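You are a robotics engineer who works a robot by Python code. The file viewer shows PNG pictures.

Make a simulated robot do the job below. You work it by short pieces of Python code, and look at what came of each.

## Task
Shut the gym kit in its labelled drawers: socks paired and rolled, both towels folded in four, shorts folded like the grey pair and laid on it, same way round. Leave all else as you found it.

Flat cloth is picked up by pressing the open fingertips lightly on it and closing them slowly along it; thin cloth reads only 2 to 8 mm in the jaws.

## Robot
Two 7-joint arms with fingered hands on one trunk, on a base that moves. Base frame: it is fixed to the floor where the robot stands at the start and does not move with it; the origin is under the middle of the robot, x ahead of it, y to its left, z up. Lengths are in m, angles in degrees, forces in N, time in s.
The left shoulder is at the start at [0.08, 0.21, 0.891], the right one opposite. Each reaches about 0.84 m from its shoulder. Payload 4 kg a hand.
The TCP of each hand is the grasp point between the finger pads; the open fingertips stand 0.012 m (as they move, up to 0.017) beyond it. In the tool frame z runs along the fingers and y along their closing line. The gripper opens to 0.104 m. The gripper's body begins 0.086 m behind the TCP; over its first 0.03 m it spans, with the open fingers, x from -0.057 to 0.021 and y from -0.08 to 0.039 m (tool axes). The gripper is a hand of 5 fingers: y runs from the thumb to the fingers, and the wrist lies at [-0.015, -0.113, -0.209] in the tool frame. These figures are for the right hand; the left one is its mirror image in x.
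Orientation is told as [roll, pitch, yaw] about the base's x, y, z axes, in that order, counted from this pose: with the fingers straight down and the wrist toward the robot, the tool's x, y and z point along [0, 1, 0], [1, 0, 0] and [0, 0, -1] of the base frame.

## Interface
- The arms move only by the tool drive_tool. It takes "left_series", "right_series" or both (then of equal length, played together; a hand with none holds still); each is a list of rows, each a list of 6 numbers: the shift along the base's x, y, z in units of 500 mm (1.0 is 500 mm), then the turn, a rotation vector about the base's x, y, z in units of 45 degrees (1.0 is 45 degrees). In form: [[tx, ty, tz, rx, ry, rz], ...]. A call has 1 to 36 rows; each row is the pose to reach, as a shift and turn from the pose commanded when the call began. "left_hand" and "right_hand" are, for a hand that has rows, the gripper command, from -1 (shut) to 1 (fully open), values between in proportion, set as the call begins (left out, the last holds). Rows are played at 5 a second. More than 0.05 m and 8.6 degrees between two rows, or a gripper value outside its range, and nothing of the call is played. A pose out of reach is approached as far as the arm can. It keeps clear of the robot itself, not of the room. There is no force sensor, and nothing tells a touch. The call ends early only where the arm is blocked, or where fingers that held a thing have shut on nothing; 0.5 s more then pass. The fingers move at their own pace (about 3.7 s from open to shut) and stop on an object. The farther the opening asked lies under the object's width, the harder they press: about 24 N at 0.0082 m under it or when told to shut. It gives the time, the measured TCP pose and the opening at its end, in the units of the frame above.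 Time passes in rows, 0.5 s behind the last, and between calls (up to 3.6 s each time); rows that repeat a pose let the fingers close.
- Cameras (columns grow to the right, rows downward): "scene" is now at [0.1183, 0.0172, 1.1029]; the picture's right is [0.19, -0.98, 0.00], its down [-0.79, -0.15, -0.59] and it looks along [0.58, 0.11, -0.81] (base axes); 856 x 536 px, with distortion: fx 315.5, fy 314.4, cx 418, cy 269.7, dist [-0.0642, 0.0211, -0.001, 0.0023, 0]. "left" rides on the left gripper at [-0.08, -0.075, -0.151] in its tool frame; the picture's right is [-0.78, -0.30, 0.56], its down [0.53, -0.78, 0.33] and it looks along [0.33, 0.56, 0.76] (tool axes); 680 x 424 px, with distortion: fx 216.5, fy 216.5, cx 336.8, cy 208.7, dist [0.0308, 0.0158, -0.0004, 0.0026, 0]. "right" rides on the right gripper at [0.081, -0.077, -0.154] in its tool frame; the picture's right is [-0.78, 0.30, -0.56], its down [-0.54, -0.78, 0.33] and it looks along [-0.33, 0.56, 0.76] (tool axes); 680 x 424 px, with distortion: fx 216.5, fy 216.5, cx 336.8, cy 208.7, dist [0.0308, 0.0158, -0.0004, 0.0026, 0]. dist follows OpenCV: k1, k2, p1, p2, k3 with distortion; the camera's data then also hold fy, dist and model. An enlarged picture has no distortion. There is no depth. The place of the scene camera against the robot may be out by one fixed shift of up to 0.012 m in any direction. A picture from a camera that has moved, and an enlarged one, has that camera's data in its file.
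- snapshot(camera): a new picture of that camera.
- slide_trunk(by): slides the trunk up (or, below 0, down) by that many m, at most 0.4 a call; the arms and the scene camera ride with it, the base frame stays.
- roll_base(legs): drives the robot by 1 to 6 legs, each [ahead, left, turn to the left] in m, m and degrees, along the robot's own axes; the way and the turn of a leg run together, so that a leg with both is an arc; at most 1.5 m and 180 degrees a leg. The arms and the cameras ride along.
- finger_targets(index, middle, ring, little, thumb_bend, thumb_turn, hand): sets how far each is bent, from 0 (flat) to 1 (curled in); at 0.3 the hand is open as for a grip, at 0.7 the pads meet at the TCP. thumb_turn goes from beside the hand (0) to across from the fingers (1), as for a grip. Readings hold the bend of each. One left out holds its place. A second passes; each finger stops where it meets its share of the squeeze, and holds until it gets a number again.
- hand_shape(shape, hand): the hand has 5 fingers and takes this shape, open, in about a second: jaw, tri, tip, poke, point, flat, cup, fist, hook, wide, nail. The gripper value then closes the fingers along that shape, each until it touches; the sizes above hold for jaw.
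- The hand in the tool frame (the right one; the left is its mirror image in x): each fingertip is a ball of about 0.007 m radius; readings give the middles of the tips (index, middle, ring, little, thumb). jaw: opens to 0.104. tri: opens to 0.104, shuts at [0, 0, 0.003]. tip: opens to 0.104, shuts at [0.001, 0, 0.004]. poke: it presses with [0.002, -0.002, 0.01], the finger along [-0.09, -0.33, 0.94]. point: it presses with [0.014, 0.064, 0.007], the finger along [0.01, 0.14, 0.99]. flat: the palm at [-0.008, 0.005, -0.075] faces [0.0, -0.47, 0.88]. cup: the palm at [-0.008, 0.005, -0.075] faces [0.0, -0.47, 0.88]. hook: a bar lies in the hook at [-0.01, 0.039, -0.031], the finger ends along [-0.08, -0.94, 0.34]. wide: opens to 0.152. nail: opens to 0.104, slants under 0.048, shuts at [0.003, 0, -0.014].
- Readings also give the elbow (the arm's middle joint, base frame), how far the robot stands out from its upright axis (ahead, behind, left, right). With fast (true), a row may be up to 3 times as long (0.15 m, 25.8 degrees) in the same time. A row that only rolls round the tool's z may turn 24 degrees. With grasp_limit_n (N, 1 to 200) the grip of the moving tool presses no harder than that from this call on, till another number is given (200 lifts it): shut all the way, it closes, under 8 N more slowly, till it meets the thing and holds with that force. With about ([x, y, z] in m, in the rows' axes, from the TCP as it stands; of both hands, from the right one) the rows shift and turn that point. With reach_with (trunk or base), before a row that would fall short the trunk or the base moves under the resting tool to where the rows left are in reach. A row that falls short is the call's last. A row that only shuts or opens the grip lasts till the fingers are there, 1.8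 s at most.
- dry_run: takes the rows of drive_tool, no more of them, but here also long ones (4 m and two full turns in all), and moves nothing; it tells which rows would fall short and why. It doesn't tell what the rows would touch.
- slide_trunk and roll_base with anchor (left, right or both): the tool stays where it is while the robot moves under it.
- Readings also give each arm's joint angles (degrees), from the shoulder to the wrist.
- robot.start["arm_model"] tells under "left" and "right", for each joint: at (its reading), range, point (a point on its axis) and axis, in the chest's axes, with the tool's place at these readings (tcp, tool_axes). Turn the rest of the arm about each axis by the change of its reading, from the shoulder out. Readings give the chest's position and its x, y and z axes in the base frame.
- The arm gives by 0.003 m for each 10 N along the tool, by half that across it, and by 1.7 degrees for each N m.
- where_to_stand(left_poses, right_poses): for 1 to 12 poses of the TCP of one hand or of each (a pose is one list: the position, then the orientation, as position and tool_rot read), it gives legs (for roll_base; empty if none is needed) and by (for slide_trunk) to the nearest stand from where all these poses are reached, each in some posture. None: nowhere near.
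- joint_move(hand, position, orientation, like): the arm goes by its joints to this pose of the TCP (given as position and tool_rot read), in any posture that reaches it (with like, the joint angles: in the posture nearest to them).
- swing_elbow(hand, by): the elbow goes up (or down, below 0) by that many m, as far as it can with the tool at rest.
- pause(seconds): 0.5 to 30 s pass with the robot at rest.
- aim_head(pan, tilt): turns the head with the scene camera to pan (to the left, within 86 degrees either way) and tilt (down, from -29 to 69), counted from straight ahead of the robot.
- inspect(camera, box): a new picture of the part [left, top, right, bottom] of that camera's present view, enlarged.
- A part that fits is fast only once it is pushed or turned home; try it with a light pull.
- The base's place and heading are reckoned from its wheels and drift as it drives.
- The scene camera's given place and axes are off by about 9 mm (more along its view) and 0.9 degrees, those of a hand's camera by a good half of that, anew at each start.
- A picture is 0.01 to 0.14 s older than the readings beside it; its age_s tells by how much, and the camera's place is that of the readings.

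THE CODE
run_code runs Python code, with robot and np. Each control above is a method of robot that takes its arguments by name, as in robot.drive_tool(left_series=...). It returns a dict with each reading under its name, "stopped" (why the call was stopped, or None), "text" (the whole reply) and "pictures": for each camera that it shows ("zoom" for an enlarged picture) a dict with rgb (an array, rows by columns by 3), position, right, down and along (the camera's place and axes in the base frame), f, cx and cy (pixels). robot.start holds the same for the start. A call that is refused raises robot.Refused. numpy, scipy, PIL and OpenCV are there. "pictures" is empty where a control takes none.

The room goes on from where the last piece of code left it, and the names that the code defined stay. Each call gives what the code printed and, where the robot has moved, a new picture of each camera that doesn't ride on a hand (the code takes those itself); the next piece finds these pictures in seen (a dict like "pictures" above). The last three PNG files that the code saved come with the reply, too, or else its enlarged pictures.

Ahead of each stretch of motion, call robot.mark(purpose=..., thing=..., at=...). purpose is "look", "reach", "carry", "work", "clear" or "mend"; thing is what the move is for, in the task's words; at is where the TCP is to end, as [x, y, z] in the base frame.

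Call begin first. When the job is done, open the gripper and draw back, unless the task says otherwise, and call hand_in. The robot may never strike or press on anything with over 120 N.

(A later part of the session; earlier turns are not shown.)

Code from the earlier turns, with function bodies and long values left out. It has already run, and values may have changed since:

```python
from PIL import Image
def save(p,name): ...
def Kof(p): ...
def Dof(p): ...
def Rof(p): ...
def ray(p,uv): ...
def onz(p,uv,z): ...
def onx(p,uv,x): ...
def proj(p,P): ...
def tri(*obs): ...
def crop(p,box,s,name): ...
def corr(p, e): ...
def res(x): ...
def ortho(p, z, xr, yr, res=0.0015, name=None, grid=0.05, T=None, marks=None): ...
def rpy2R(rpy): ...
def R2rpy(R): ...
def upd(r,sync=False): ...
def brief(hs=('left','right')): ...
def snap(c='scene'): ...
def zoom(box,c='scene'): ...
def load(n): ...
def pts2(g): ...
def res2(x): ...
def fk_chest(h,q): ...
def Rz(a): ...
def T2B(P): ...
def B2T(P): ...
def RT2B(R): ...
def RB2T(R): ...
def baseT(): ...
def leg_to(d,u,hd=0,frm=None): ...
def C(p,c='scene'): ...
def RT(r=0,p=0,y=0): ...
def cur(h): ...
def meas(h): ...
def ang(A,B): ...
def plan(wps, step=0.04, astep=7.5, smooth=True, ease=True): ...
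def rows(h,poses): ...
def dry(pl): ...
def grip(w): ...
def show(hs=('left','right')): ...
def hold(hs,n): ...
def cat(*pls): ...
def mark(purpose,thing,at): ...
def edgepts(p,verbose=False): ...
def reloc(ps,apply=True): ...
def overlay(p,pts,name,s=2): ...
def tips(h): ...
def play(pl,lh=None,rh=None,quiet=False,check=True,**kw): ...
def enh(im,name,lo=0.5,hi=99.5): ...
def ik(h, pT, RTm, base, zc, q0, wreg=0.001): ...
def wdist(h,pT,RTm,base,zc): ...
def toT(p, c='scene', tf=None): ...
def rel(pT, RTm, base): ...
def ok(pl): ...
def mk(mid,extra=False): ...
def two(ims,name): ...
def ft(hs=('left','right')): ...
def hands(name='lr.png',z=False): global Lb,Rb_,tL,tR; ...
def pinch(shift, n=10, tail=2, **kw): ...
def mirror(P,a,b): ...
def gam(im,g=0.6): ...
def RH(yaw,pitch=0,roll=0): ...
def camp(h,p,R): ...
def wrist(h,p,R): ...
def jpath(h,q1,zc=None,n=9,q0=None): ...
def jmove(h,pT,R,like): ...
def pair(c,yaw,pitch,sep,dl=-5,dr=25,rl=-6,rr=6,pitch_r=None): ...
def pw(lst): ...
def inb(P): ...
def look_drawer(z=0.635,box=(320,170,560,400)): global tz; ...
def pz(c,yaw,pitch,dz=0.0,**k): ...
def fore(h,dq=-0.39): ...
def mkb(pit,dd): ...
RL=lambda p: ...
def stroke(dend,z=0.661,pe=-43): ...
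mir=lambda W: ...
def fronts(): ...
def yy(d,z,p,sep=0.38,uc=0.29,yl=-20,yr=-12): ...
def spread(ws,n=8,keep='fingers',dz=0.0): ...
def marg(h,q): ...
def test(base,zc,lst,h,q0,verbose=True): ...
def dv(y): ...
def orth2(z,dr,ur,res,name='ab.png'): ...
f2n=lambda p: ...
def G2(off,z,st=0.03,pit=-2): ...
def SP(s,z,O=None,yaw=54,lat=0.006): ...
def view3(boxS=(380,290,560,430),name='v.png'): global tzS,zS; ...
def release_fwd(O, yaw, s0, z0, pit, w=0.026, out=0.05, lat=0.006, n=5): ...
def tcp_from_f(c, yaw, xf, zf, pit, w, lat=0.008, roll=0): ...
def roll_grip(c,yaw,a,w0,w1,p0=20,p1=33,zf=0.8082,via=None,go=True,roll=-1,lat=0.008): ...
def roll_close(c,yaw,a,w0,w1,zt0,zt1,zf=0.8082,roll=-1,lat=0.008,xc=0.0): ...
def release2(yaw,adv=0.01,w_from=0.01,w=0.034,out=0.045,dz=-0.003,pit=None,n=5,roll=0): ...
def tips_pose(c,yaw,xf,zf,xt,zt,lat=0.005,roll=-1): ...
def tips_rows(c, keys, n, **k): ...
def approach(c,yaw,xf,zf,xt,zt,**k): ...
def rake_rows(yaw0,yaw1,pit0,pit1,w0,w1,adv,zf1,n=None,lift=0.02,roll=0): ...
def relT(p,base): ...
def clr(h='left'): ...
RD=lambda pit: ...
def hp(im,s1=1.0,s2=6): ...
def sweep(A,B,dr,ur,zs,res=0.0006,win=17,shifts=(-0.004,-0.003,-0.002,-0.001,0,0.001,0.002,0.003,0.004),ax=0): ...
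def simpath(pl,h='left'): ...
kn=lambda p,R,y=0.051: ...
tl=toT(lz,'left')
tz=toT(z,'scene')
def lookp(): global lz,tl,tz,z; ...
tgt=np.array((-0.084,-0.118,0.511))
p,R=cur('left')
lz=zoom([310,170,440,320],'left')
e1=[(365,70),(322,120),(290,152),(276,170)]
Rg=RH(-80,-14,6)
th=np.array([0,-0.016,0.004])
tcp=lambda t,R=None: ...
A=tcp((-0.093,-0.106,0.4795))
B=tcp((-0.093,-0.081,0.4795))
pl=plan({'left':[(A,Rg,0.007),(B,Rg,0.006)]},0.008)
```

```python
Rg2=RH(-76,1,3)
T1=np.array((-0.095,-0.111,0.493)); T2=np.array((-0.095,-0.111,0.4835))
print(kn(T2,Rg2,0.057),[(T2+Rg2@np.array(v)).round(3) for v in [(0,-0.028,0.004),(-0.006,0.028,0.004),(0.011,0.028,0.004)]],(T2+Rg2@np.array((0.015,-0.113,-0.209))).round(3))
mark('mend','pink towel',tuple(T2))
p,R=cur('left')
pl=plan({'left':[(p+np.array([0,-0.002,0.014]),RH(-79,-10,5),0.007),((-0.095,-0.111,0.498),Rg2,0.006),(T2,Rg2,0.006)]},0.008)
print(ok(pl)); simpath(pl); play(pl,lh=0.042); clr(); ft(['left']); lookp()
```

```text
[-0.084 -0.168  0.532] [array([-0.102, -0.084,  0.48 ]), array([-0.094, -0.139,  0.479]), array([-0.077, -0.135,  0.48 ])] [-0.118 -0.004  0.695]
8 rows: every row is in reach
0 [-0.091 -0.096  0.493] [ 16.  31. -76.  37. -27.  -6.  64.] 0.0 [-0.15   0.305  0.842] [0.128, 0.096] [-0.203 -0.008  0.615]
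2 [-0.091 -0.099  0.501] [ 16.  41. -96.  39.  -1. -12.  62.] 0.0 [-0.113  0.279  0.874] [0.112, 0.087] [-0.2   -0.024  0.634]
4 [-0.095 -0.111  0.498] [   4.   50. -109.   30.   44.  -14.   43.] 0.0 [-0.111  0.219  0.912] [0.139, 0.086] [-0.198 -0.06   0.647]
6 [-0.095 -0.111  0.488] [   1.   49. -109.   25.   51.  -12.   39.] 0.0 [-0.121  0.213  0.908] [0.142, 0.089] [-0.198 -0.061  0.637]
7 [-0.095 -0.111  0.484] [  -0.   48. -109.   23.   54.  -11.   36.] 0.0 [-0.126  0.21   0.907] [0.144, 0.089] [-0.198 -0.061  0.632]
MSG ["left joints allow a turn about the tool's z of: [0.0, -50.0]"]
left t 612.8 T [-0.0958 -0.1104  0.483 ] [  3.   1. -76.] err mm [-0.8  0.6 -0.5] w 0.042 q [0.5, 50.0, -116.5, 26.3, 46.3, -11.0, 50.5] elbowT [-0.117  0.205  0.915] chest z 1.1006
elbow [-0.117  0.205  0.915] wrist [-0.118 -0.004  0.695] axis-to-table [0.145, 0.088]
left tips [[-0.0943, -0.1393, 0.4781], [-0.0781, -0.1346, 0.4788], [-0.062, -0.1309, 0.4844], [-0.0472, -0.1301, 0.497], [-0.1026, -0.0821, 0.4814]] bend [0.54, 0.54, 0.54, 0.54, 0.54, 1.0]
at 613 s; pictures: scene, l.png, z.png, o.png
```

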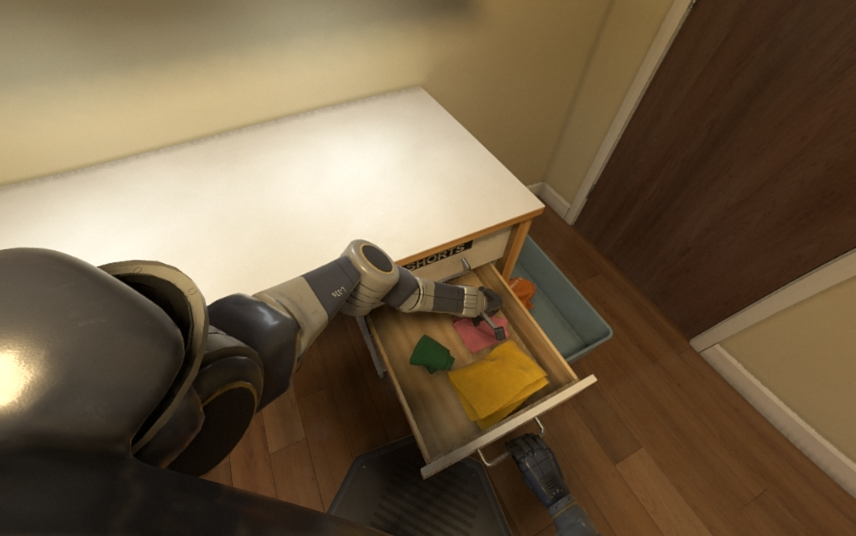

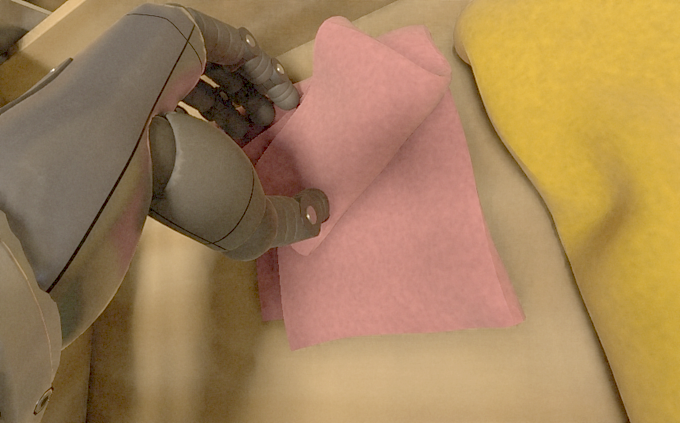

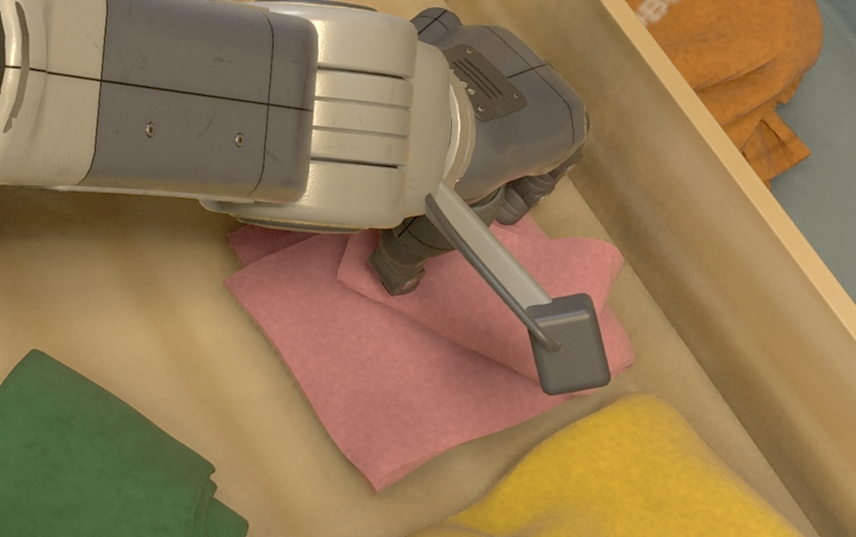

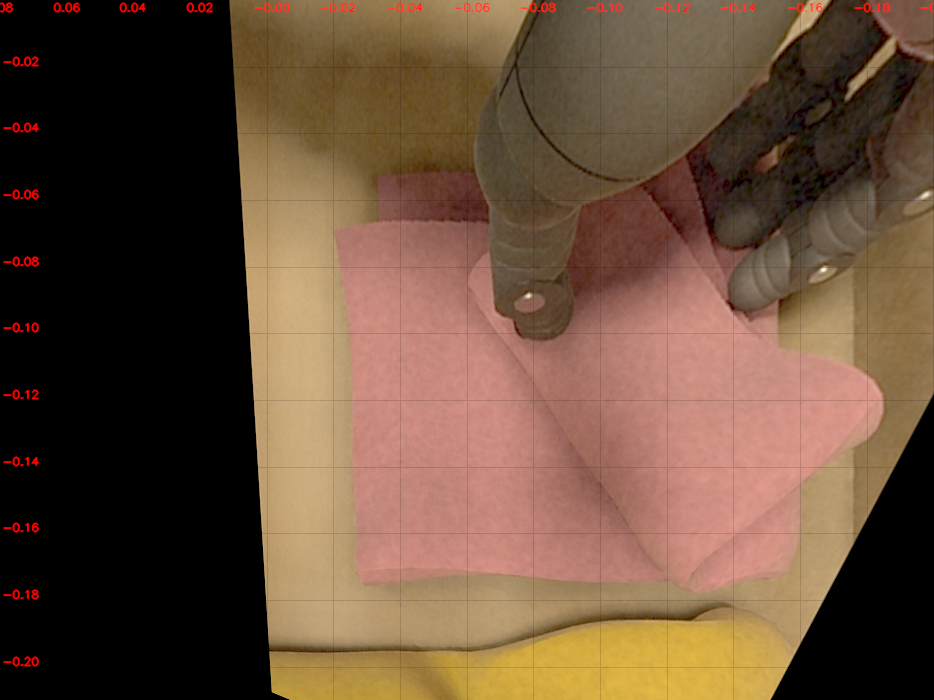

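```python
mark('mend','pink towel',(-0.097,-0.105,0.53))
pinch({'left':(-0.002,0.007,-0.002)},8,1); ft(['left'])
p,R=cur('left')
pl=plan({'left':[((-0.099,-0.108,0.52),RH(-80,-4,3))]},0.009)
print(ok(pl)); play(pl); clr(); ft(['left']); lookp()
```

```text
MSG ["left joints allow a turn about the tool's z of: [0.0, -50.0]"]
left t 616.9 T [-0.0977 -0.1038  0.482 ] [  3.1   0.9 -76.1] err mm [-0.7  0.2  0.5] w 0.0 q [2.8, 49.1, -114.2, 28.9, 38.6, -12.2, 54.2] elbowT [-0.112  0.215  0.911] chest z 1.1006
left tips [[-0.1024, -0.1079, 0.4775], [-0.0859, -0.1041, 0.4784], [-0.0711, -0.0973, 0.4831], [-0.0572, -0.0947, 0.4965], [-0.101, -0.091, 0.4781]] bend [0.7, 0.71, 0.72, 0.72, 0.68, 1.0]
6 rows: every row is in reach
MSG ["left joints allow a turn about the tool's z of: [20.0, -80.0]"]
left t 618.6 T [-0.1002 -0.107   0.5192] [  2.8  -3.9 -80. ] err mm [-1.2  1.  -0.8] w 0.0 q [14.5, 49.3, -109.1, 43.5, 20.3, -15.2, 57.1] elbowT [-0.084  0.253  0.91 ] chest z 1.1006
elbow [-0.084  0.253  0.91 ] wrist [-0.117  0.018  0.721] axis-to-table [0.123, 0.073]
left tips [[-0.1046, -0.1125, 0.5152], [-0.0883, -0.1097, 0.5166], [-0.0732, -0.1022, 0.5201], [-0.0593, -0.0994, 0.5335], [-0.1028, -0.0951, 0.5142]] bend [0.69, 0.71, 0.72, 0.72, 0.68, 1.0]
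at 619 s; pictures: scene, l.png, z.png, o.png
```

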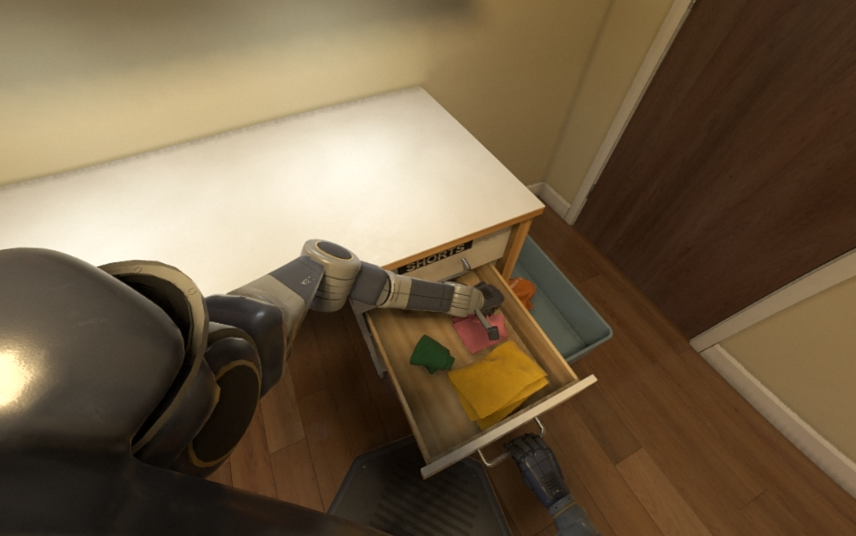

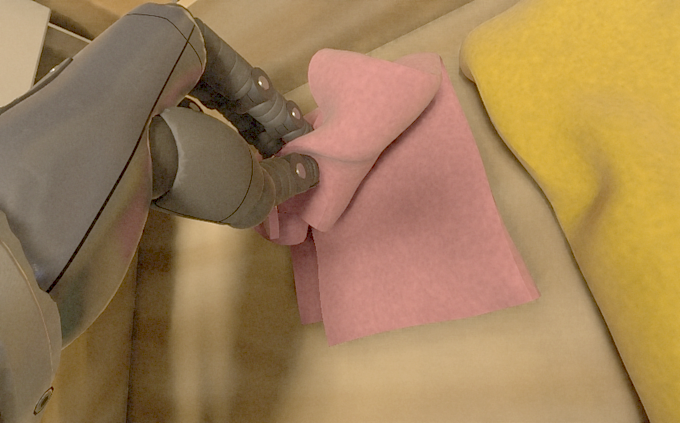

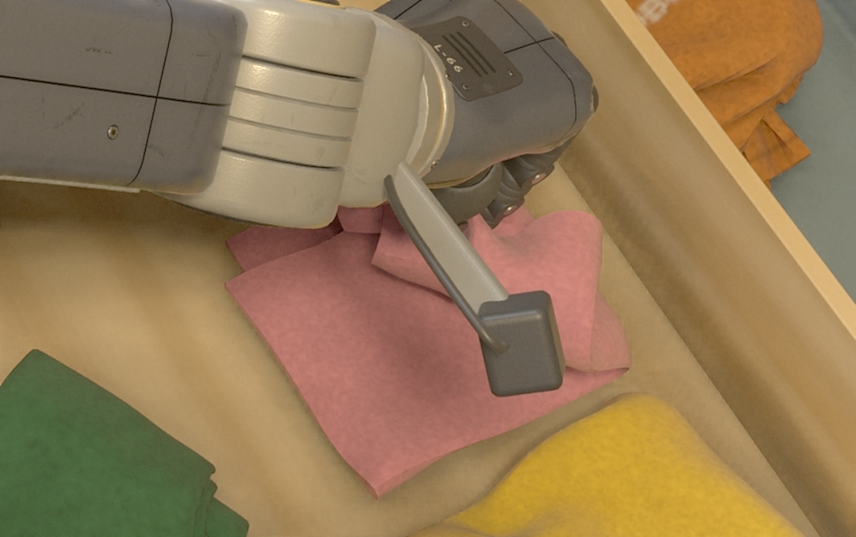

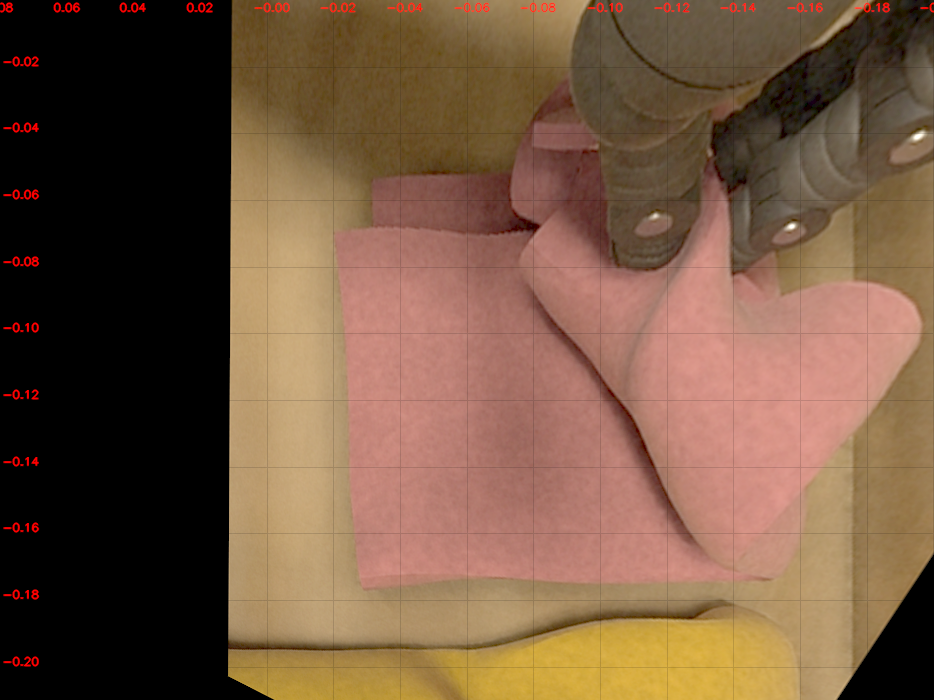

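```python
Ru=RH(-88,-16,8)
mark('mend','pink towel',(-0.108,-0.13,0.556))
pl=plan({'left':[((-0.108,-0.13,0.556),Ru)]},0.009)
print(ok(pl)); simpath(pl); play(pl); clr(); lookp()
```

```text
6 rows: every row is in reach
0 [-0.1   -0.11   0.524] [  14.   49. -108.   42.   18.  -14.   57.] 0.0 [-0.088  0.254  0.909] [0.124, 0.076] [-0.202 -0.036  0.663]
2 [-0.104 -0.119  0.538] [  18.   45. -100.   46.    5.  -13.   57.] 0.0 [-0.094  0.276  0.892] [0.113, 0.08] [-0.207 -0.03   0.666]
4 [-0.107 -0.128  0.552] [ 21.  41. -94.  48.  -7. -11.  55.] 0.0 [-0.105  0.295  0.875] [0.107, 0.086] [-0.211 -0.024  0.669]
5 [-0.108 -0.13   0.556] [ 21.  40. -92.  49. -10. -10.  55.] 0.0 [-0.108  0.299  0.871] [0.106, 0.088] [-0.212 -0.022  0.669]
MSG ["left joints allow a turn about the tool's z of: [80.0, -110.0]"]
left t 620.3 T [-0.1088 -0.129   0.5553] [  8.2 -16.1 -88.1] err mm [-0.8  1.  -0.7] w 0.0 q [22.5, 38.9, -92.4, 50.8, -11.6, -11.4, 55.6] elbowT [-0.106  0.303  0.868] chest z 1.1006
elbow [-0.106  0.303  0.868] wrist [-0.128  0.036  0.726] axis-to-table [0.102, 0.086]
at 620 s; pictures: scene, l.png, z.png, o.png
```

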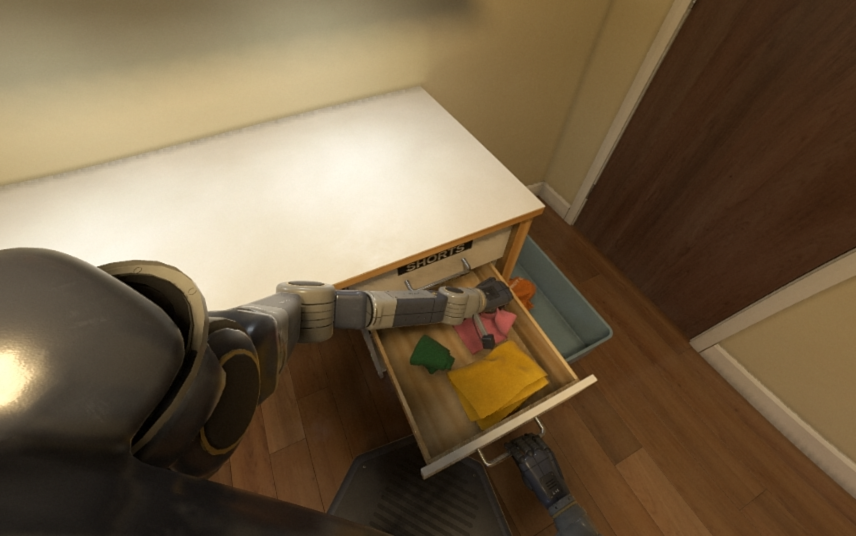

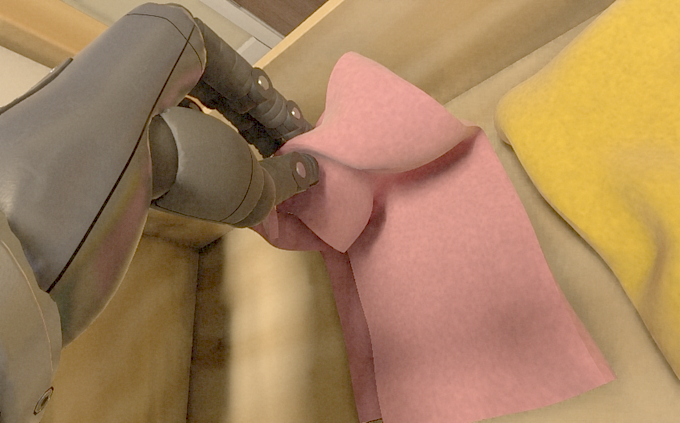

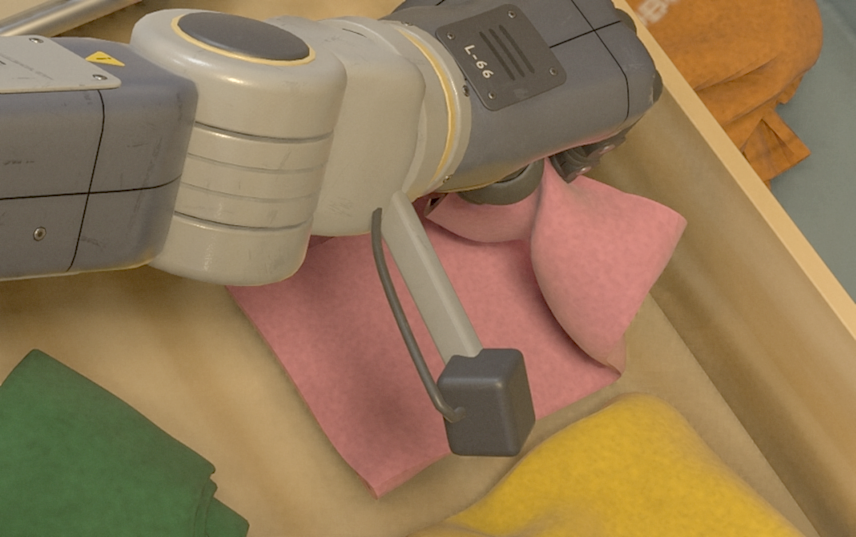

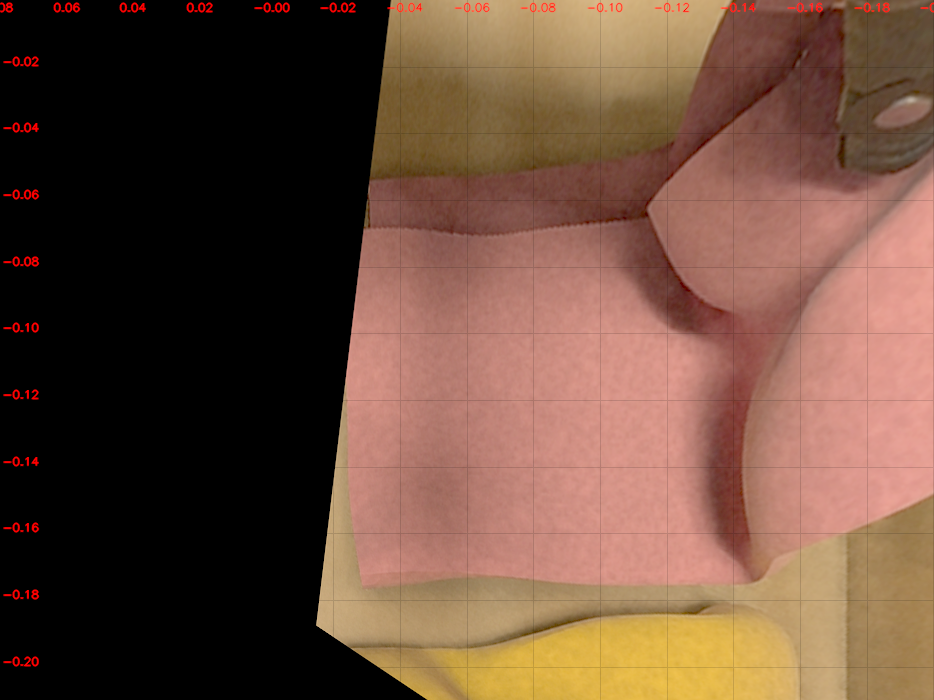

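```python
Ru=RH(-116,-16,28); Tu=np.array((-0.112,-0.145,0.56))
for nm,v in [('hand far',(0.058,0.03,-0.05)),('hand far2',(0.058,-0.02,-0.1)),('wrist',(0.015,-0.113,-0.209)),('knuckle',(0,0.051,-0.05)),('finger mid',(0.0,0.035,-0.02)),('index mid',(-0.012,0.035,-0.02)),('cam',(-0.08,-0.075,-0.151))]: print(nm,(Tu+Ru@np.array(v)).round(3))
mark('mend','pink towel',tuple(Tu))
pl=plan({'left':[(Tu,Ru)]},0.009)
print(ok(pl)); simpath(pl)
```

```text
hand far [-0.091 -0.165  0.637]
hand far2 [-0.086 -0.101  0.666]
wrist [-0.118  0.037  0.713]
knuckle [-0.149 -0.168  0.616]
finger mid [-0.133 -0.167  0.587]
index mid [-0.143 -0.163  0.581]
cam [-0.196  0.006  0.631]
5 rows: every row is in reach
0 [-0.109 -0.132  0.557] [ 21.  40. -92.  48. -13.  -9.  55.] 0.0 [-0.109  0.299  0.871] [0.107, 0.088] [-0.212 -0.018  0.664]
2 [-0.11  -0.139  0.558] [ 20.  38. -88.  46. -23.  -2.  47.] 0.0 [-0.116  0.3    0.864] [0.108, 0.09] [-0.206 -0.003  0.645]
4 [-0.112 -0.145  0.56 ] [ 19.  37. -84.  44. -29.   4.  40.] 0.0 [-0.123  0.3    0.86 ] [0.112, 0.089] [-0.196  0.007  0.632]
at 620 s; pictures: scene
```

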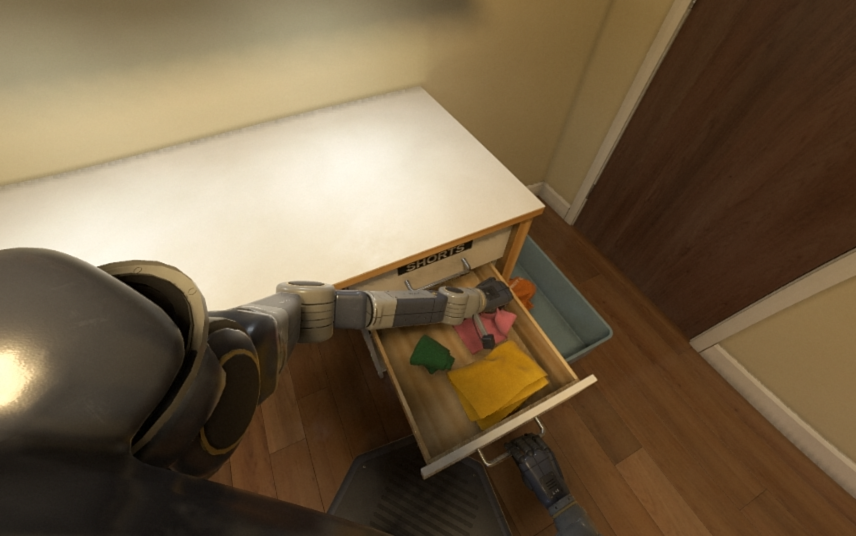

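```python
Tu=np.array((-0.112,-0.157,0.56)); mark('mend','pink towel',tuple(Tu))
pl=plan({'left':[(Tu,Ru)]},0.009); print(ok(pl)); play(pl); clr(); lookp()
```

```text
5 rows: every row is in reach
MSG ["left joints allow a turn about the tool's z of: [80.0, -10.0]"]
left t 622.5 T [-0.1135 -0.1561  0.5593] [  27.8  -16.1 -116.1] err mm [-1.5  0.9 -0.7] w 0.0 q [16.7, 37.0, -81.8, 42.9, -30.4, 3.9, 41.1] elbowT [-0.122  0.291  0.86 ] chest z 1.1006
elbow [-0.122  0.291  0.86 ] wrist [-0.118  0.025  0.713] axis-to-table [0.111, 0.089]
at 622 s; pictures: scene, l.png, z.png, o.png
```

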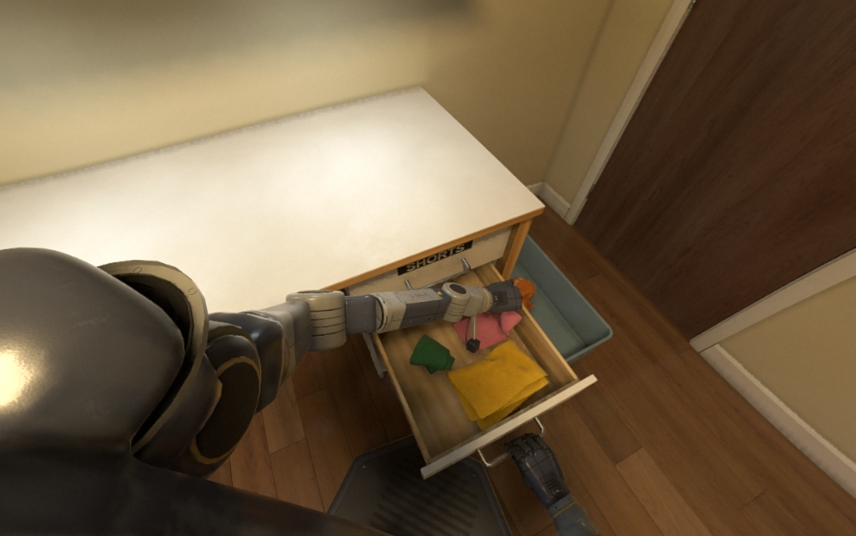

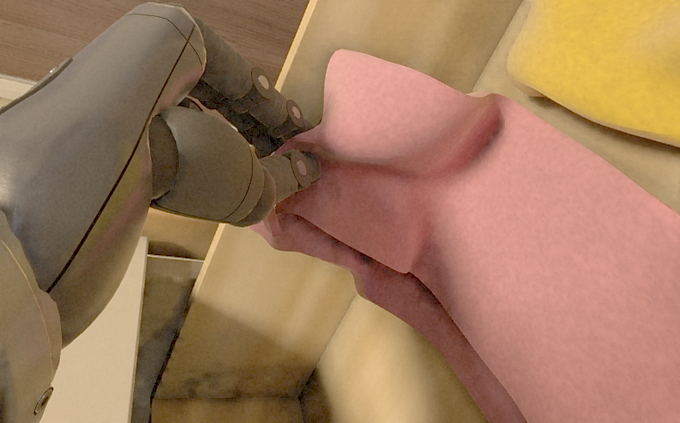

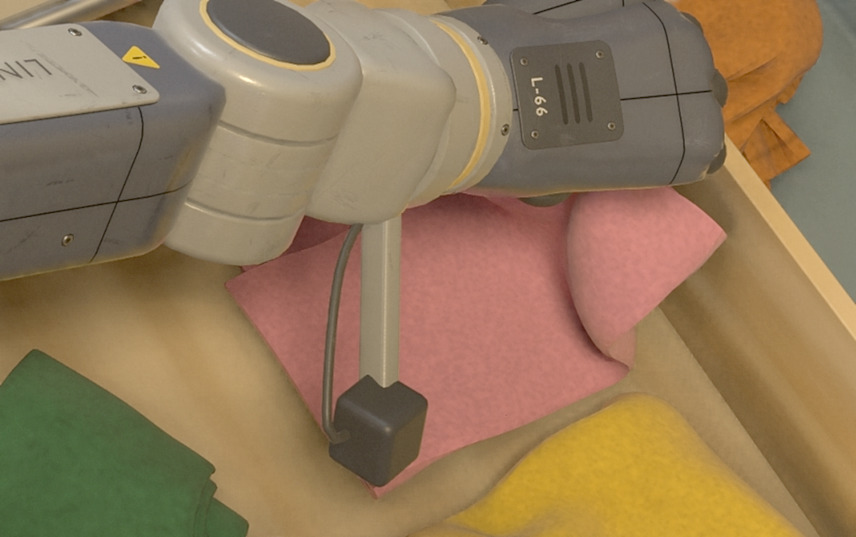

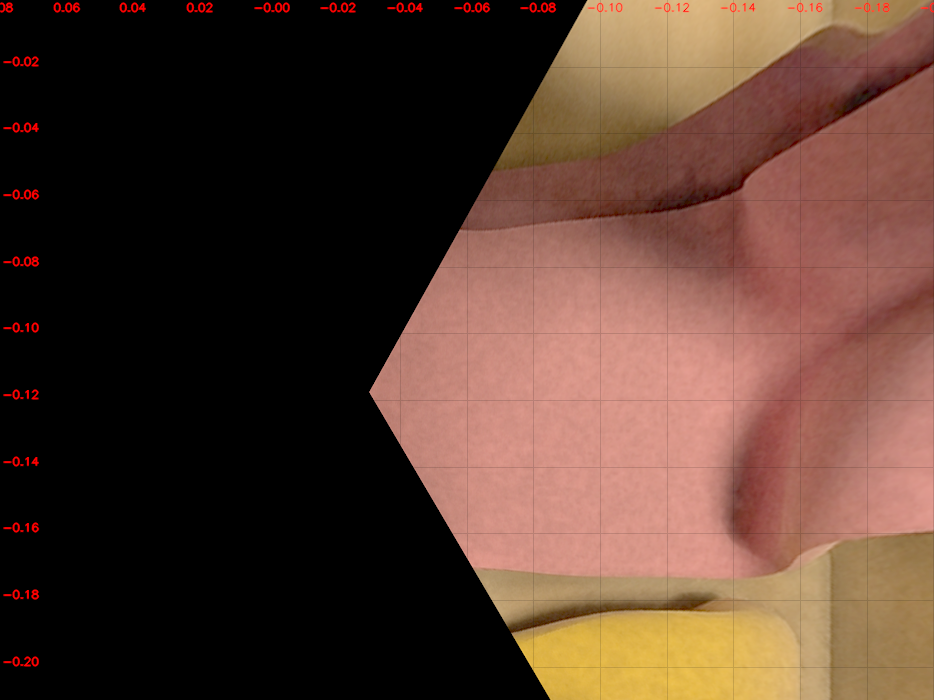

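```python
mark('mend','pink towel',(-0.103,-0.108,0.512))
pl=plan({'left':[((-0.11,-0.152,0.54),RH(-116,-16,27)),((-0.106,-0.132,0.523),RH(-112,-16,23)),((-0.103,-0.108,0.512),RH(-104,-16,18))]},0.008)
print(ok(pl)); simpath(pl); print([kn(*w) for w in pl['left']][:4]); play(pl); clr(); lookp()
```

```text
11 rows: every row is in reach
0 [-0.112 -0.157  0.556] [ 14.  37. -78.  39. -30.   6.  40.] 0.0 [-0.132  0.286  0.859] [0.119, 0.088] [-0.195 -0.005  0.628]
2 [-0.11  -0.153  0.542] [ 12.  35. -73.  35. -30.   9.  36.] 0.0 [-0.142  0.284  0.853] [0.125, 0.084] [-0.193 -0.001  0.616]
4 [-0.108 -0.144  0.531] [ 12.  35. -72.  34. -30.  10.  36.] 0.0 [-0.145  0.286  0.851] [0.127, 0.081] [-0.192  0.005  0.61 ]
6 [-0.106 -0.131  0.523] [ 14.  34. -74.  34. -29.  10.  38.] 0.0 [-0.143  0.293  0.849] [0.124, 0.079] [-0.191  0.014  0.606]
8 [-0.104 -0.119  0.516] [ 17.  33. -76.  36. -28.   8.  40.] 0.0 [-0.144  0.303  0.846] [0.124, 0.081] [-0.194  0.02   0.606]
10 [-0.103 -0.108  0.512] [ 19.  32. -78.  38. -27.   6.  42.] 0.0 [-0.143  0.312  0.844] [0.122, 0.083] [-0.197  0.025  0.606]
[array([-0.149, -0.18 ,  0.612]), array([-0.148, -0.178,  0.605]), array([-0.147, -0.176,  0.598]), array([-0.145, -0.173,  0.593])]
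MSG ["left joints allow a turn about the tool's z of: [70.0, -10.0]"]
left t 625.1 T [-0.1034 -0.1067  0.5118] [  17.9  -15.9 -103.9] err mm [-0.4  1.3 -0.2] w 0.0 q [21.5, 31.4, -80.1, 40.4, -28.2, 4.7, 43.7] elbowT [-0.139  0.316  0.843] chest z 1.1006
elbow [-0.139  0.316  0.843] wrist [-0.112  0.064  0.676] axis-to-table [0.118, 0.083]
at 625 s; pictures: scene, l.png, z.png, o.png
```

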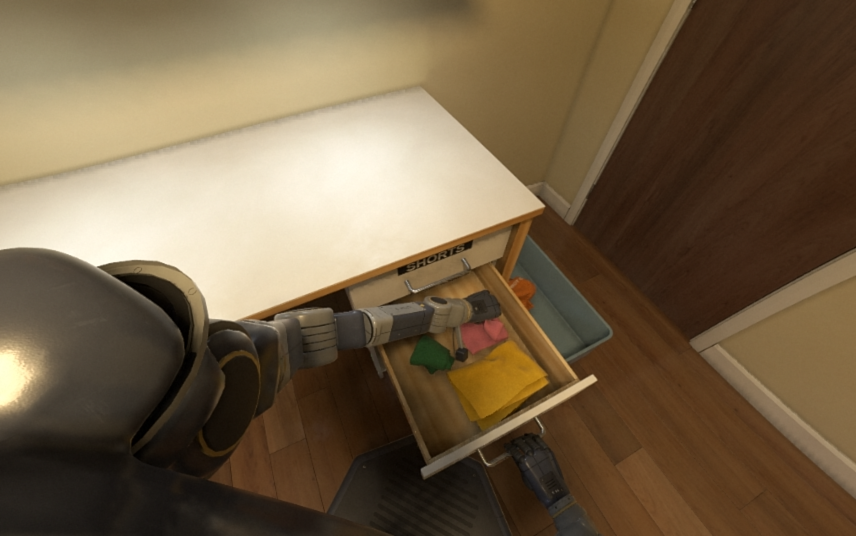

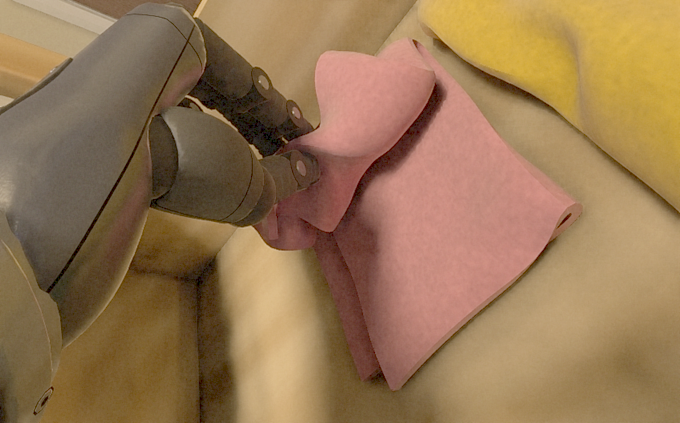

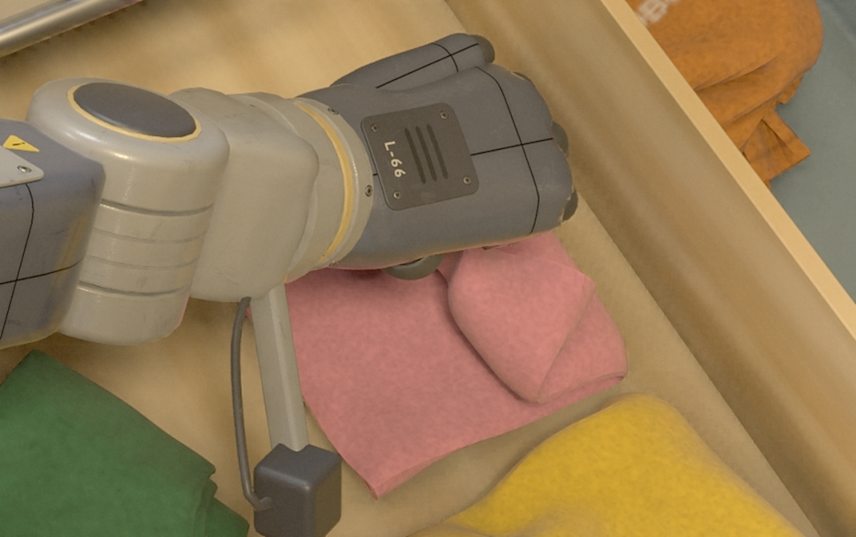

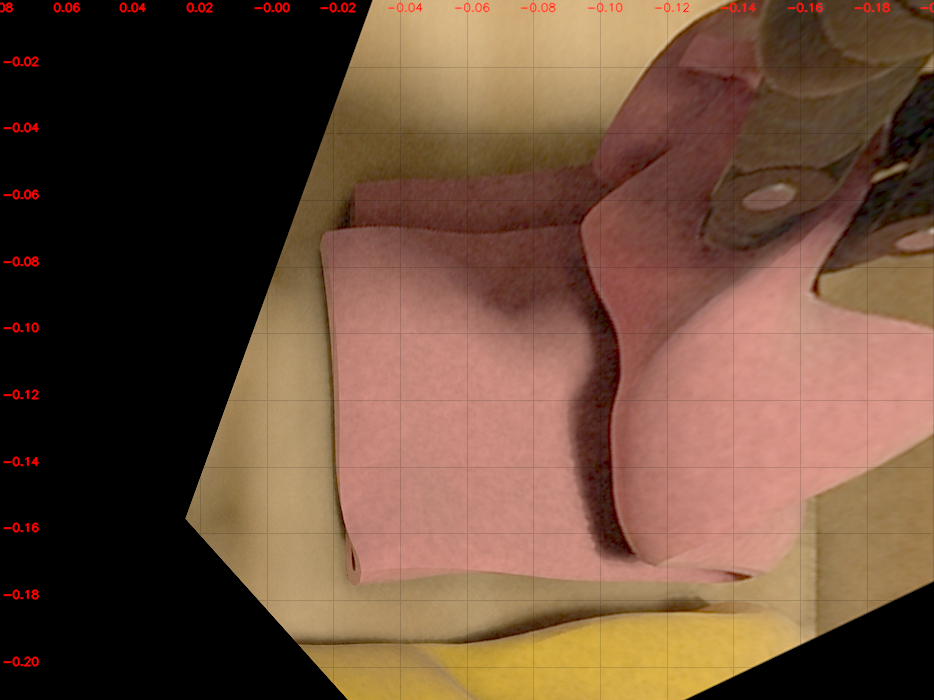

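```python
mark('mend','pink towel',(-0.102,-0.066,0.49))
pl=plan({'left':[((-0.102,-0.085,0.502),RH(-98,-22,14)),((-0.102,-0.066,0.49),RH(-92,-27,10))]},0.008)
print(ok(pl)); simpath(pl); play(pl); clr(); lookp()
```

```text
7 rows: every row is in reach
0 [-0.103 -0.104  0.511] [ 20.  30. -75.  38. -28.   7.  41.] 0.0 [-0.149  0.318  0.839] [0.126, 0.083] [-0.197  0.029  0.604]
2 [-0.102 -0.09   0.504] [ 22.  25. -67.  38. -28.  12.  34.] 0.0 [-0.171  0.335  0.826] [0.144, 0.083] [-0.198  0.044  0.595]
4 [-0.102 -0.076  0.497] [ 23.  21. -60.  37. -25.  17.  28.] 0.0 [-0.191  0.345  0.817] [0.163, 0.085] [-0.201  0.057  0.585]
6 [-0.102 -0.066  0.49 ] [ 22.  19. -55.  34. -22.  22.  24.] 0.0 [-0.201  0.348  0.814] [0.173, 0.088] [-0.203  0.067  0.576]
MSG ["left joints allow a turn about the tool's z of: [120.0, -200.0]"]
left t 627.1 T [-0.1026 -0.0653  0.4899] [  9.9 -26.9 -92. ] err mm [-0.6  0.7 -0.1] w 0.0 q [22.4, 17.0, -51.5, 36.3, -28.6, 21.5, 27.1] elbowT [-0.208  0.352  0.81 ] chest z 1.1004
elbow [-0.208  0.352  0.81 ] wrist [-0.117  0.13   0.624] axis-to-table [0.179, 0.088]
at 627 s; pictures: scene, l.png, z.png, o.png
```

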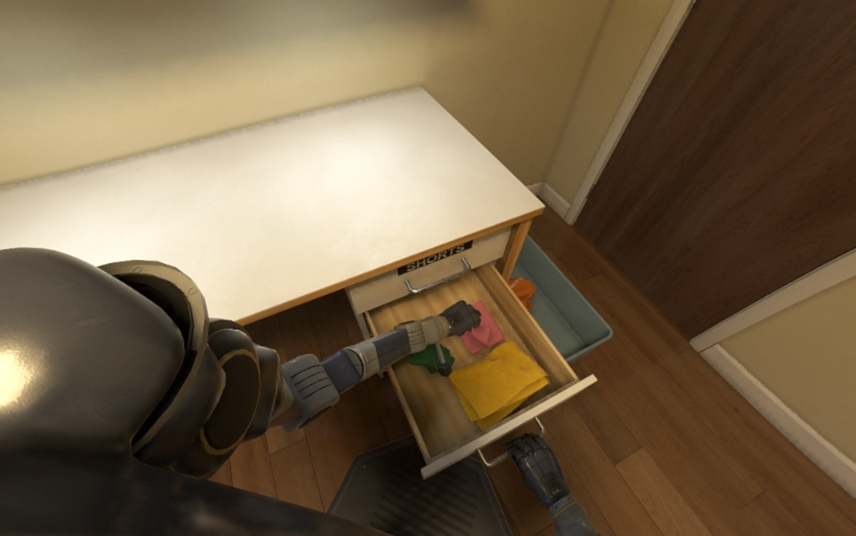

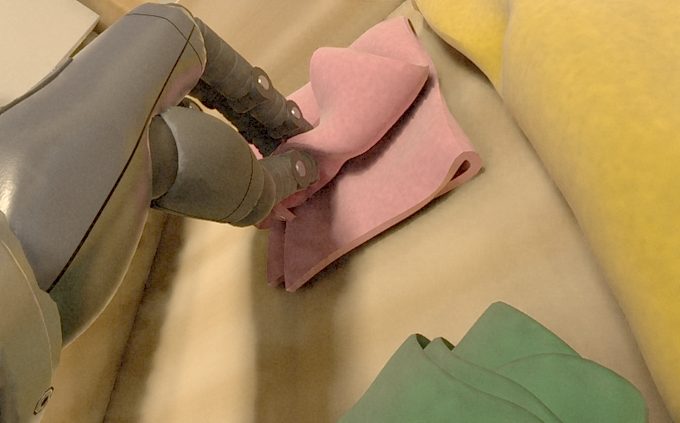

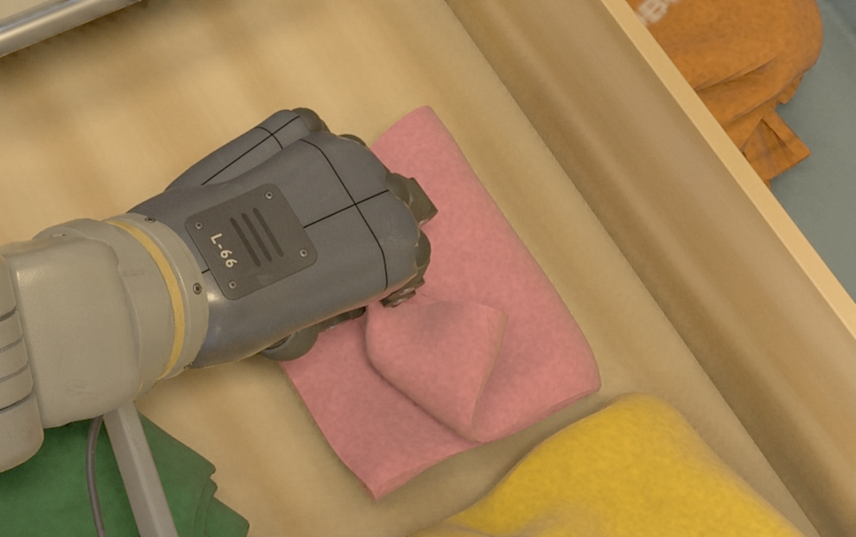

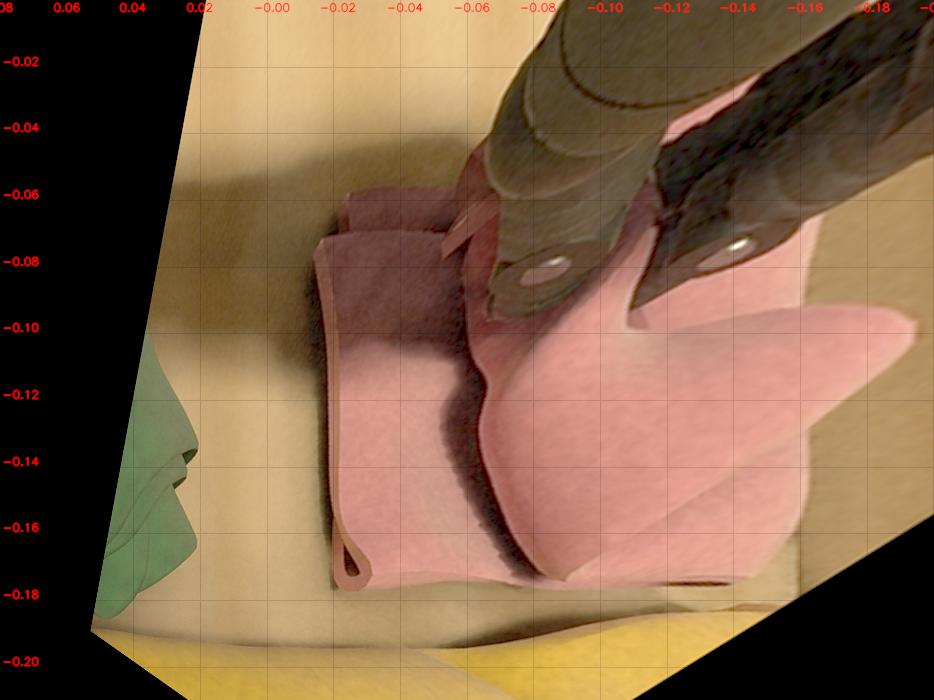

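```python
mark('mend','pink towel',(-0.102,-0.056,0.492))
p,R=cur('left')
play({'left':[(p+np.array([0,0.002*(i+1),0.0004*(i+1)]),R) for i in range(5)]},lh=0.035); ft(['left']); lookp()
```

```text
MSG ["left joints allow a turn about the tool's z of: [280.0, -20.0]"]
left t 628.6 T [-0.1027 -0.0551  0.4917] [  9.9 -26.9 -92. ] err mm [-0.7  0.9 -0.3] w 0.0357 q [28.3, 15.3, -55.3, 39.3, -33.1, 21.4, 30.1] elbowT [-0.213  0.363  0.808] chest z 1.1004
left tips [[-0.1093, -0.08, 0.4989], [-0.092, -0.0784, 0.5011], [-0.077, -0.0759, 0.5068], [-0.0628, -0.0715, 0.5213], [-0.1015, -0.0334, 0.4775]] bend [0.56, 0.56, 0.57, 0.57, 0.56, 1.0]
at 629 s; pictures: scene, l.png, z.png, o.png
```

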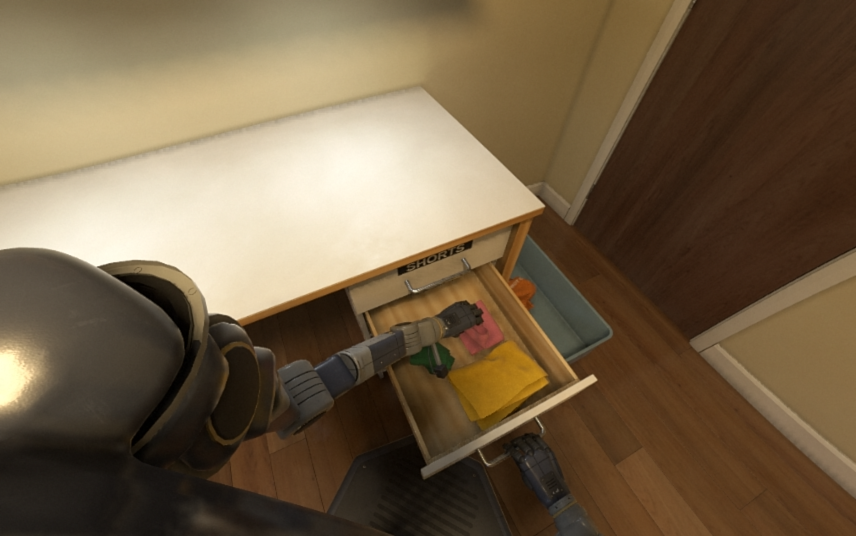

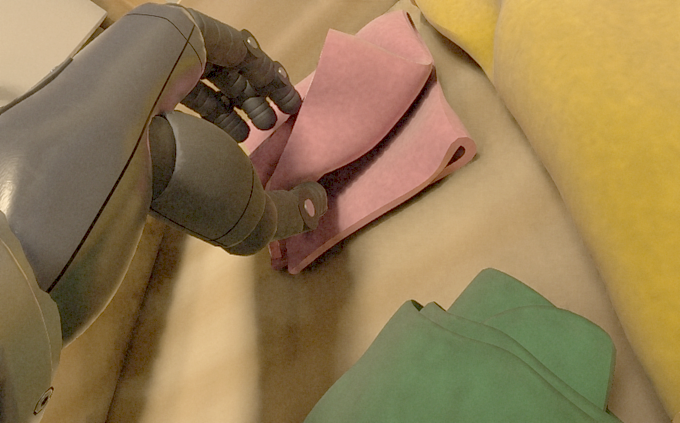

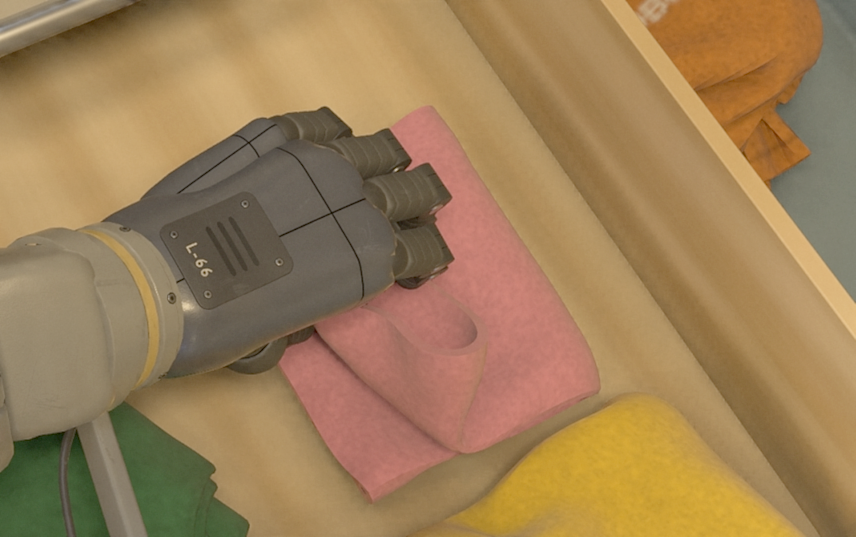

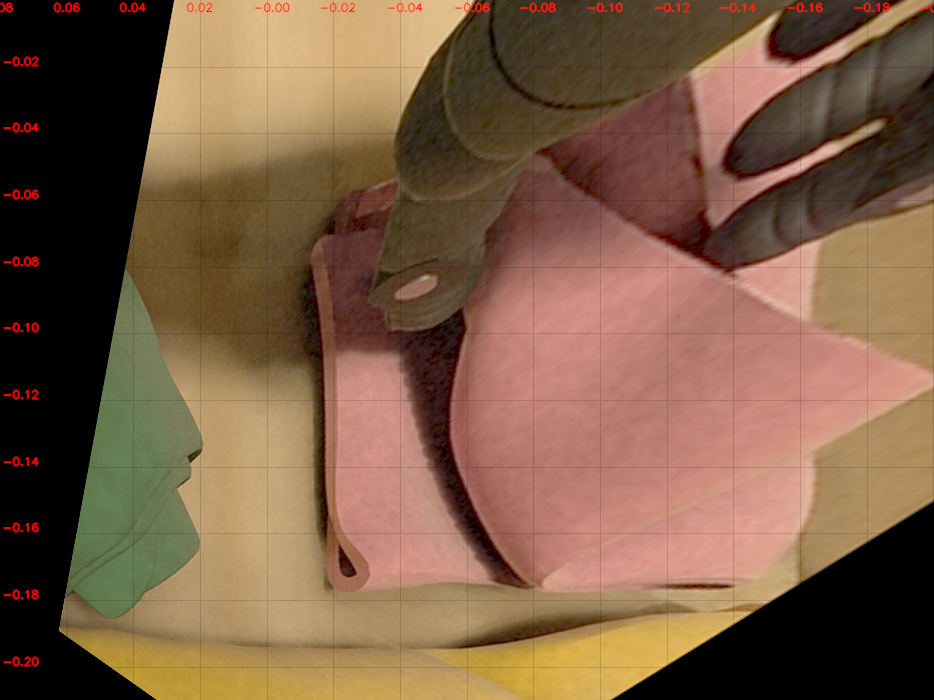

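```python
for zz in (0.48,0.49,0.5,0.51): print(zz,[onz(tz,a,zz).round(3).tolist() for a in [(450,295),(478,335),(460,452)]])
Rs=RH(-90,6,5); ix=np.array([-0.006,0.037,0.004]); ti=lambda t,R=Rs:np.array(t)-R@ix
W=[(ti((-0.125,-0.1,0.512),RH(-91,-12,8)),RH(-91,-12,8)),(ti((-0.14,-0.11,0.492)),Rs),(ti((-0.141,-0.104,0.4835)),Rs,0.008),(ti((-0.143,-0.06,0.4835)),Rs,0.009),(ti((-0.143,-0.038,0.487)),Rs,0.009)]
for w in W: print(w[0].round(3),'thumb',(w[0]+w[1]@np.array([0,-0.037,0.004])).round(3))
pl=plan({'left':W},0.012); print(ok(pl)); simpath(pl)
```

```text
0.48 [[-0.123, -0.099, 0.48], [-0.142, -0.099, 0.48], [-0.181, -0.067, 0.48]]
0.49 [[-0.126, -0.095, 0.49], [-0.146, -0.095, 0.49], [-0.184, -0.063, 0.49]]
0.5 [[-0.13, -0.091, 0.5], [-0.149, -0.091, 0.5], [-0.187, -0.06, 0.5]]
0.51 [[-0.133, -0.087, 0.51], [-0.152, -0.088, 0.51], [-0.189, -0.056, 0.51]]
[-0.119 -0.063  0.509] thumb [-0.118 -0.028  0.497]
[-0.134 -0.074  0.5  ] thumb [-0.134 -0.036  0.5  ]
[-0.135 -0.068  0.492] thumb [-0.135 -0.03   0.492]
[-0.137 -0.024  0.492] thumb [-0.137  0.014  0.492]
[-0.137 -0.002  0.495] thumb [-0.137  0.036  0.495]
15 rows: every row is in reach
0 [-0.107 -0.058  0.499] [ 33.  18. -66.  43. -37.  14.  40.] 0.0 [-0.201  0.367  0.813] [0.172, 0.092] [-0.207  0.069  0.594]
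2 [-0.121 -0.064  0.509] [  18.   17.  -47.   52. -141.   19.  138.] 0.0 [-0.216  0.348  0.81 ] [0.187, 0.103] [-0.219  0.036  0.634]
4 [-0.134 -0.073  0.502] [   5.   26.  -44.   45. -156.   33.  162.] 0.0 [-0.193  0.301  0.825] [0.166, 0.109] [-0.227 -0.008  0.651]
6 [-0.136 -0.066  0.492] [   5.   26.  -44.   43. -155.   33.  163.] 0.0 [-0.192  0.298  0.826] [0.165, 0.11] [-0.228 -0.005  0.643]
8 [-0.137 -0.05   0.492] [   8.   23.  -44.   48. -157.   34.  161.] 0.0 [-0.199  0.315  0.819] [0.171, 0.111] [-0.23   0.01   0.643]
10 [-0.137 -0.032  0.492] [  12.   19.  -44.   52. -159.   36.  158.] 0.0 [-0.211  0.334  0.813] [0.182, 0.112] [-0.23   0.029  0.643]
12 [-0.137 -0.015  0.493] [  16.   15.  -44.   56. -160.   37.  155.] 0.0 [-0.224  0.349  0.808] [0.195, 0.112] [-0.23   0.046  0.644]
14 [-0.137 -0.002  0.495] [  19.   12.  -43.   60. -161.   39.  152.] 0.0 [-0.236  0.36   0.805] [0.207, 0.112] [-0.23   0.059  0.647]
at 629 s; pictures: scene
```

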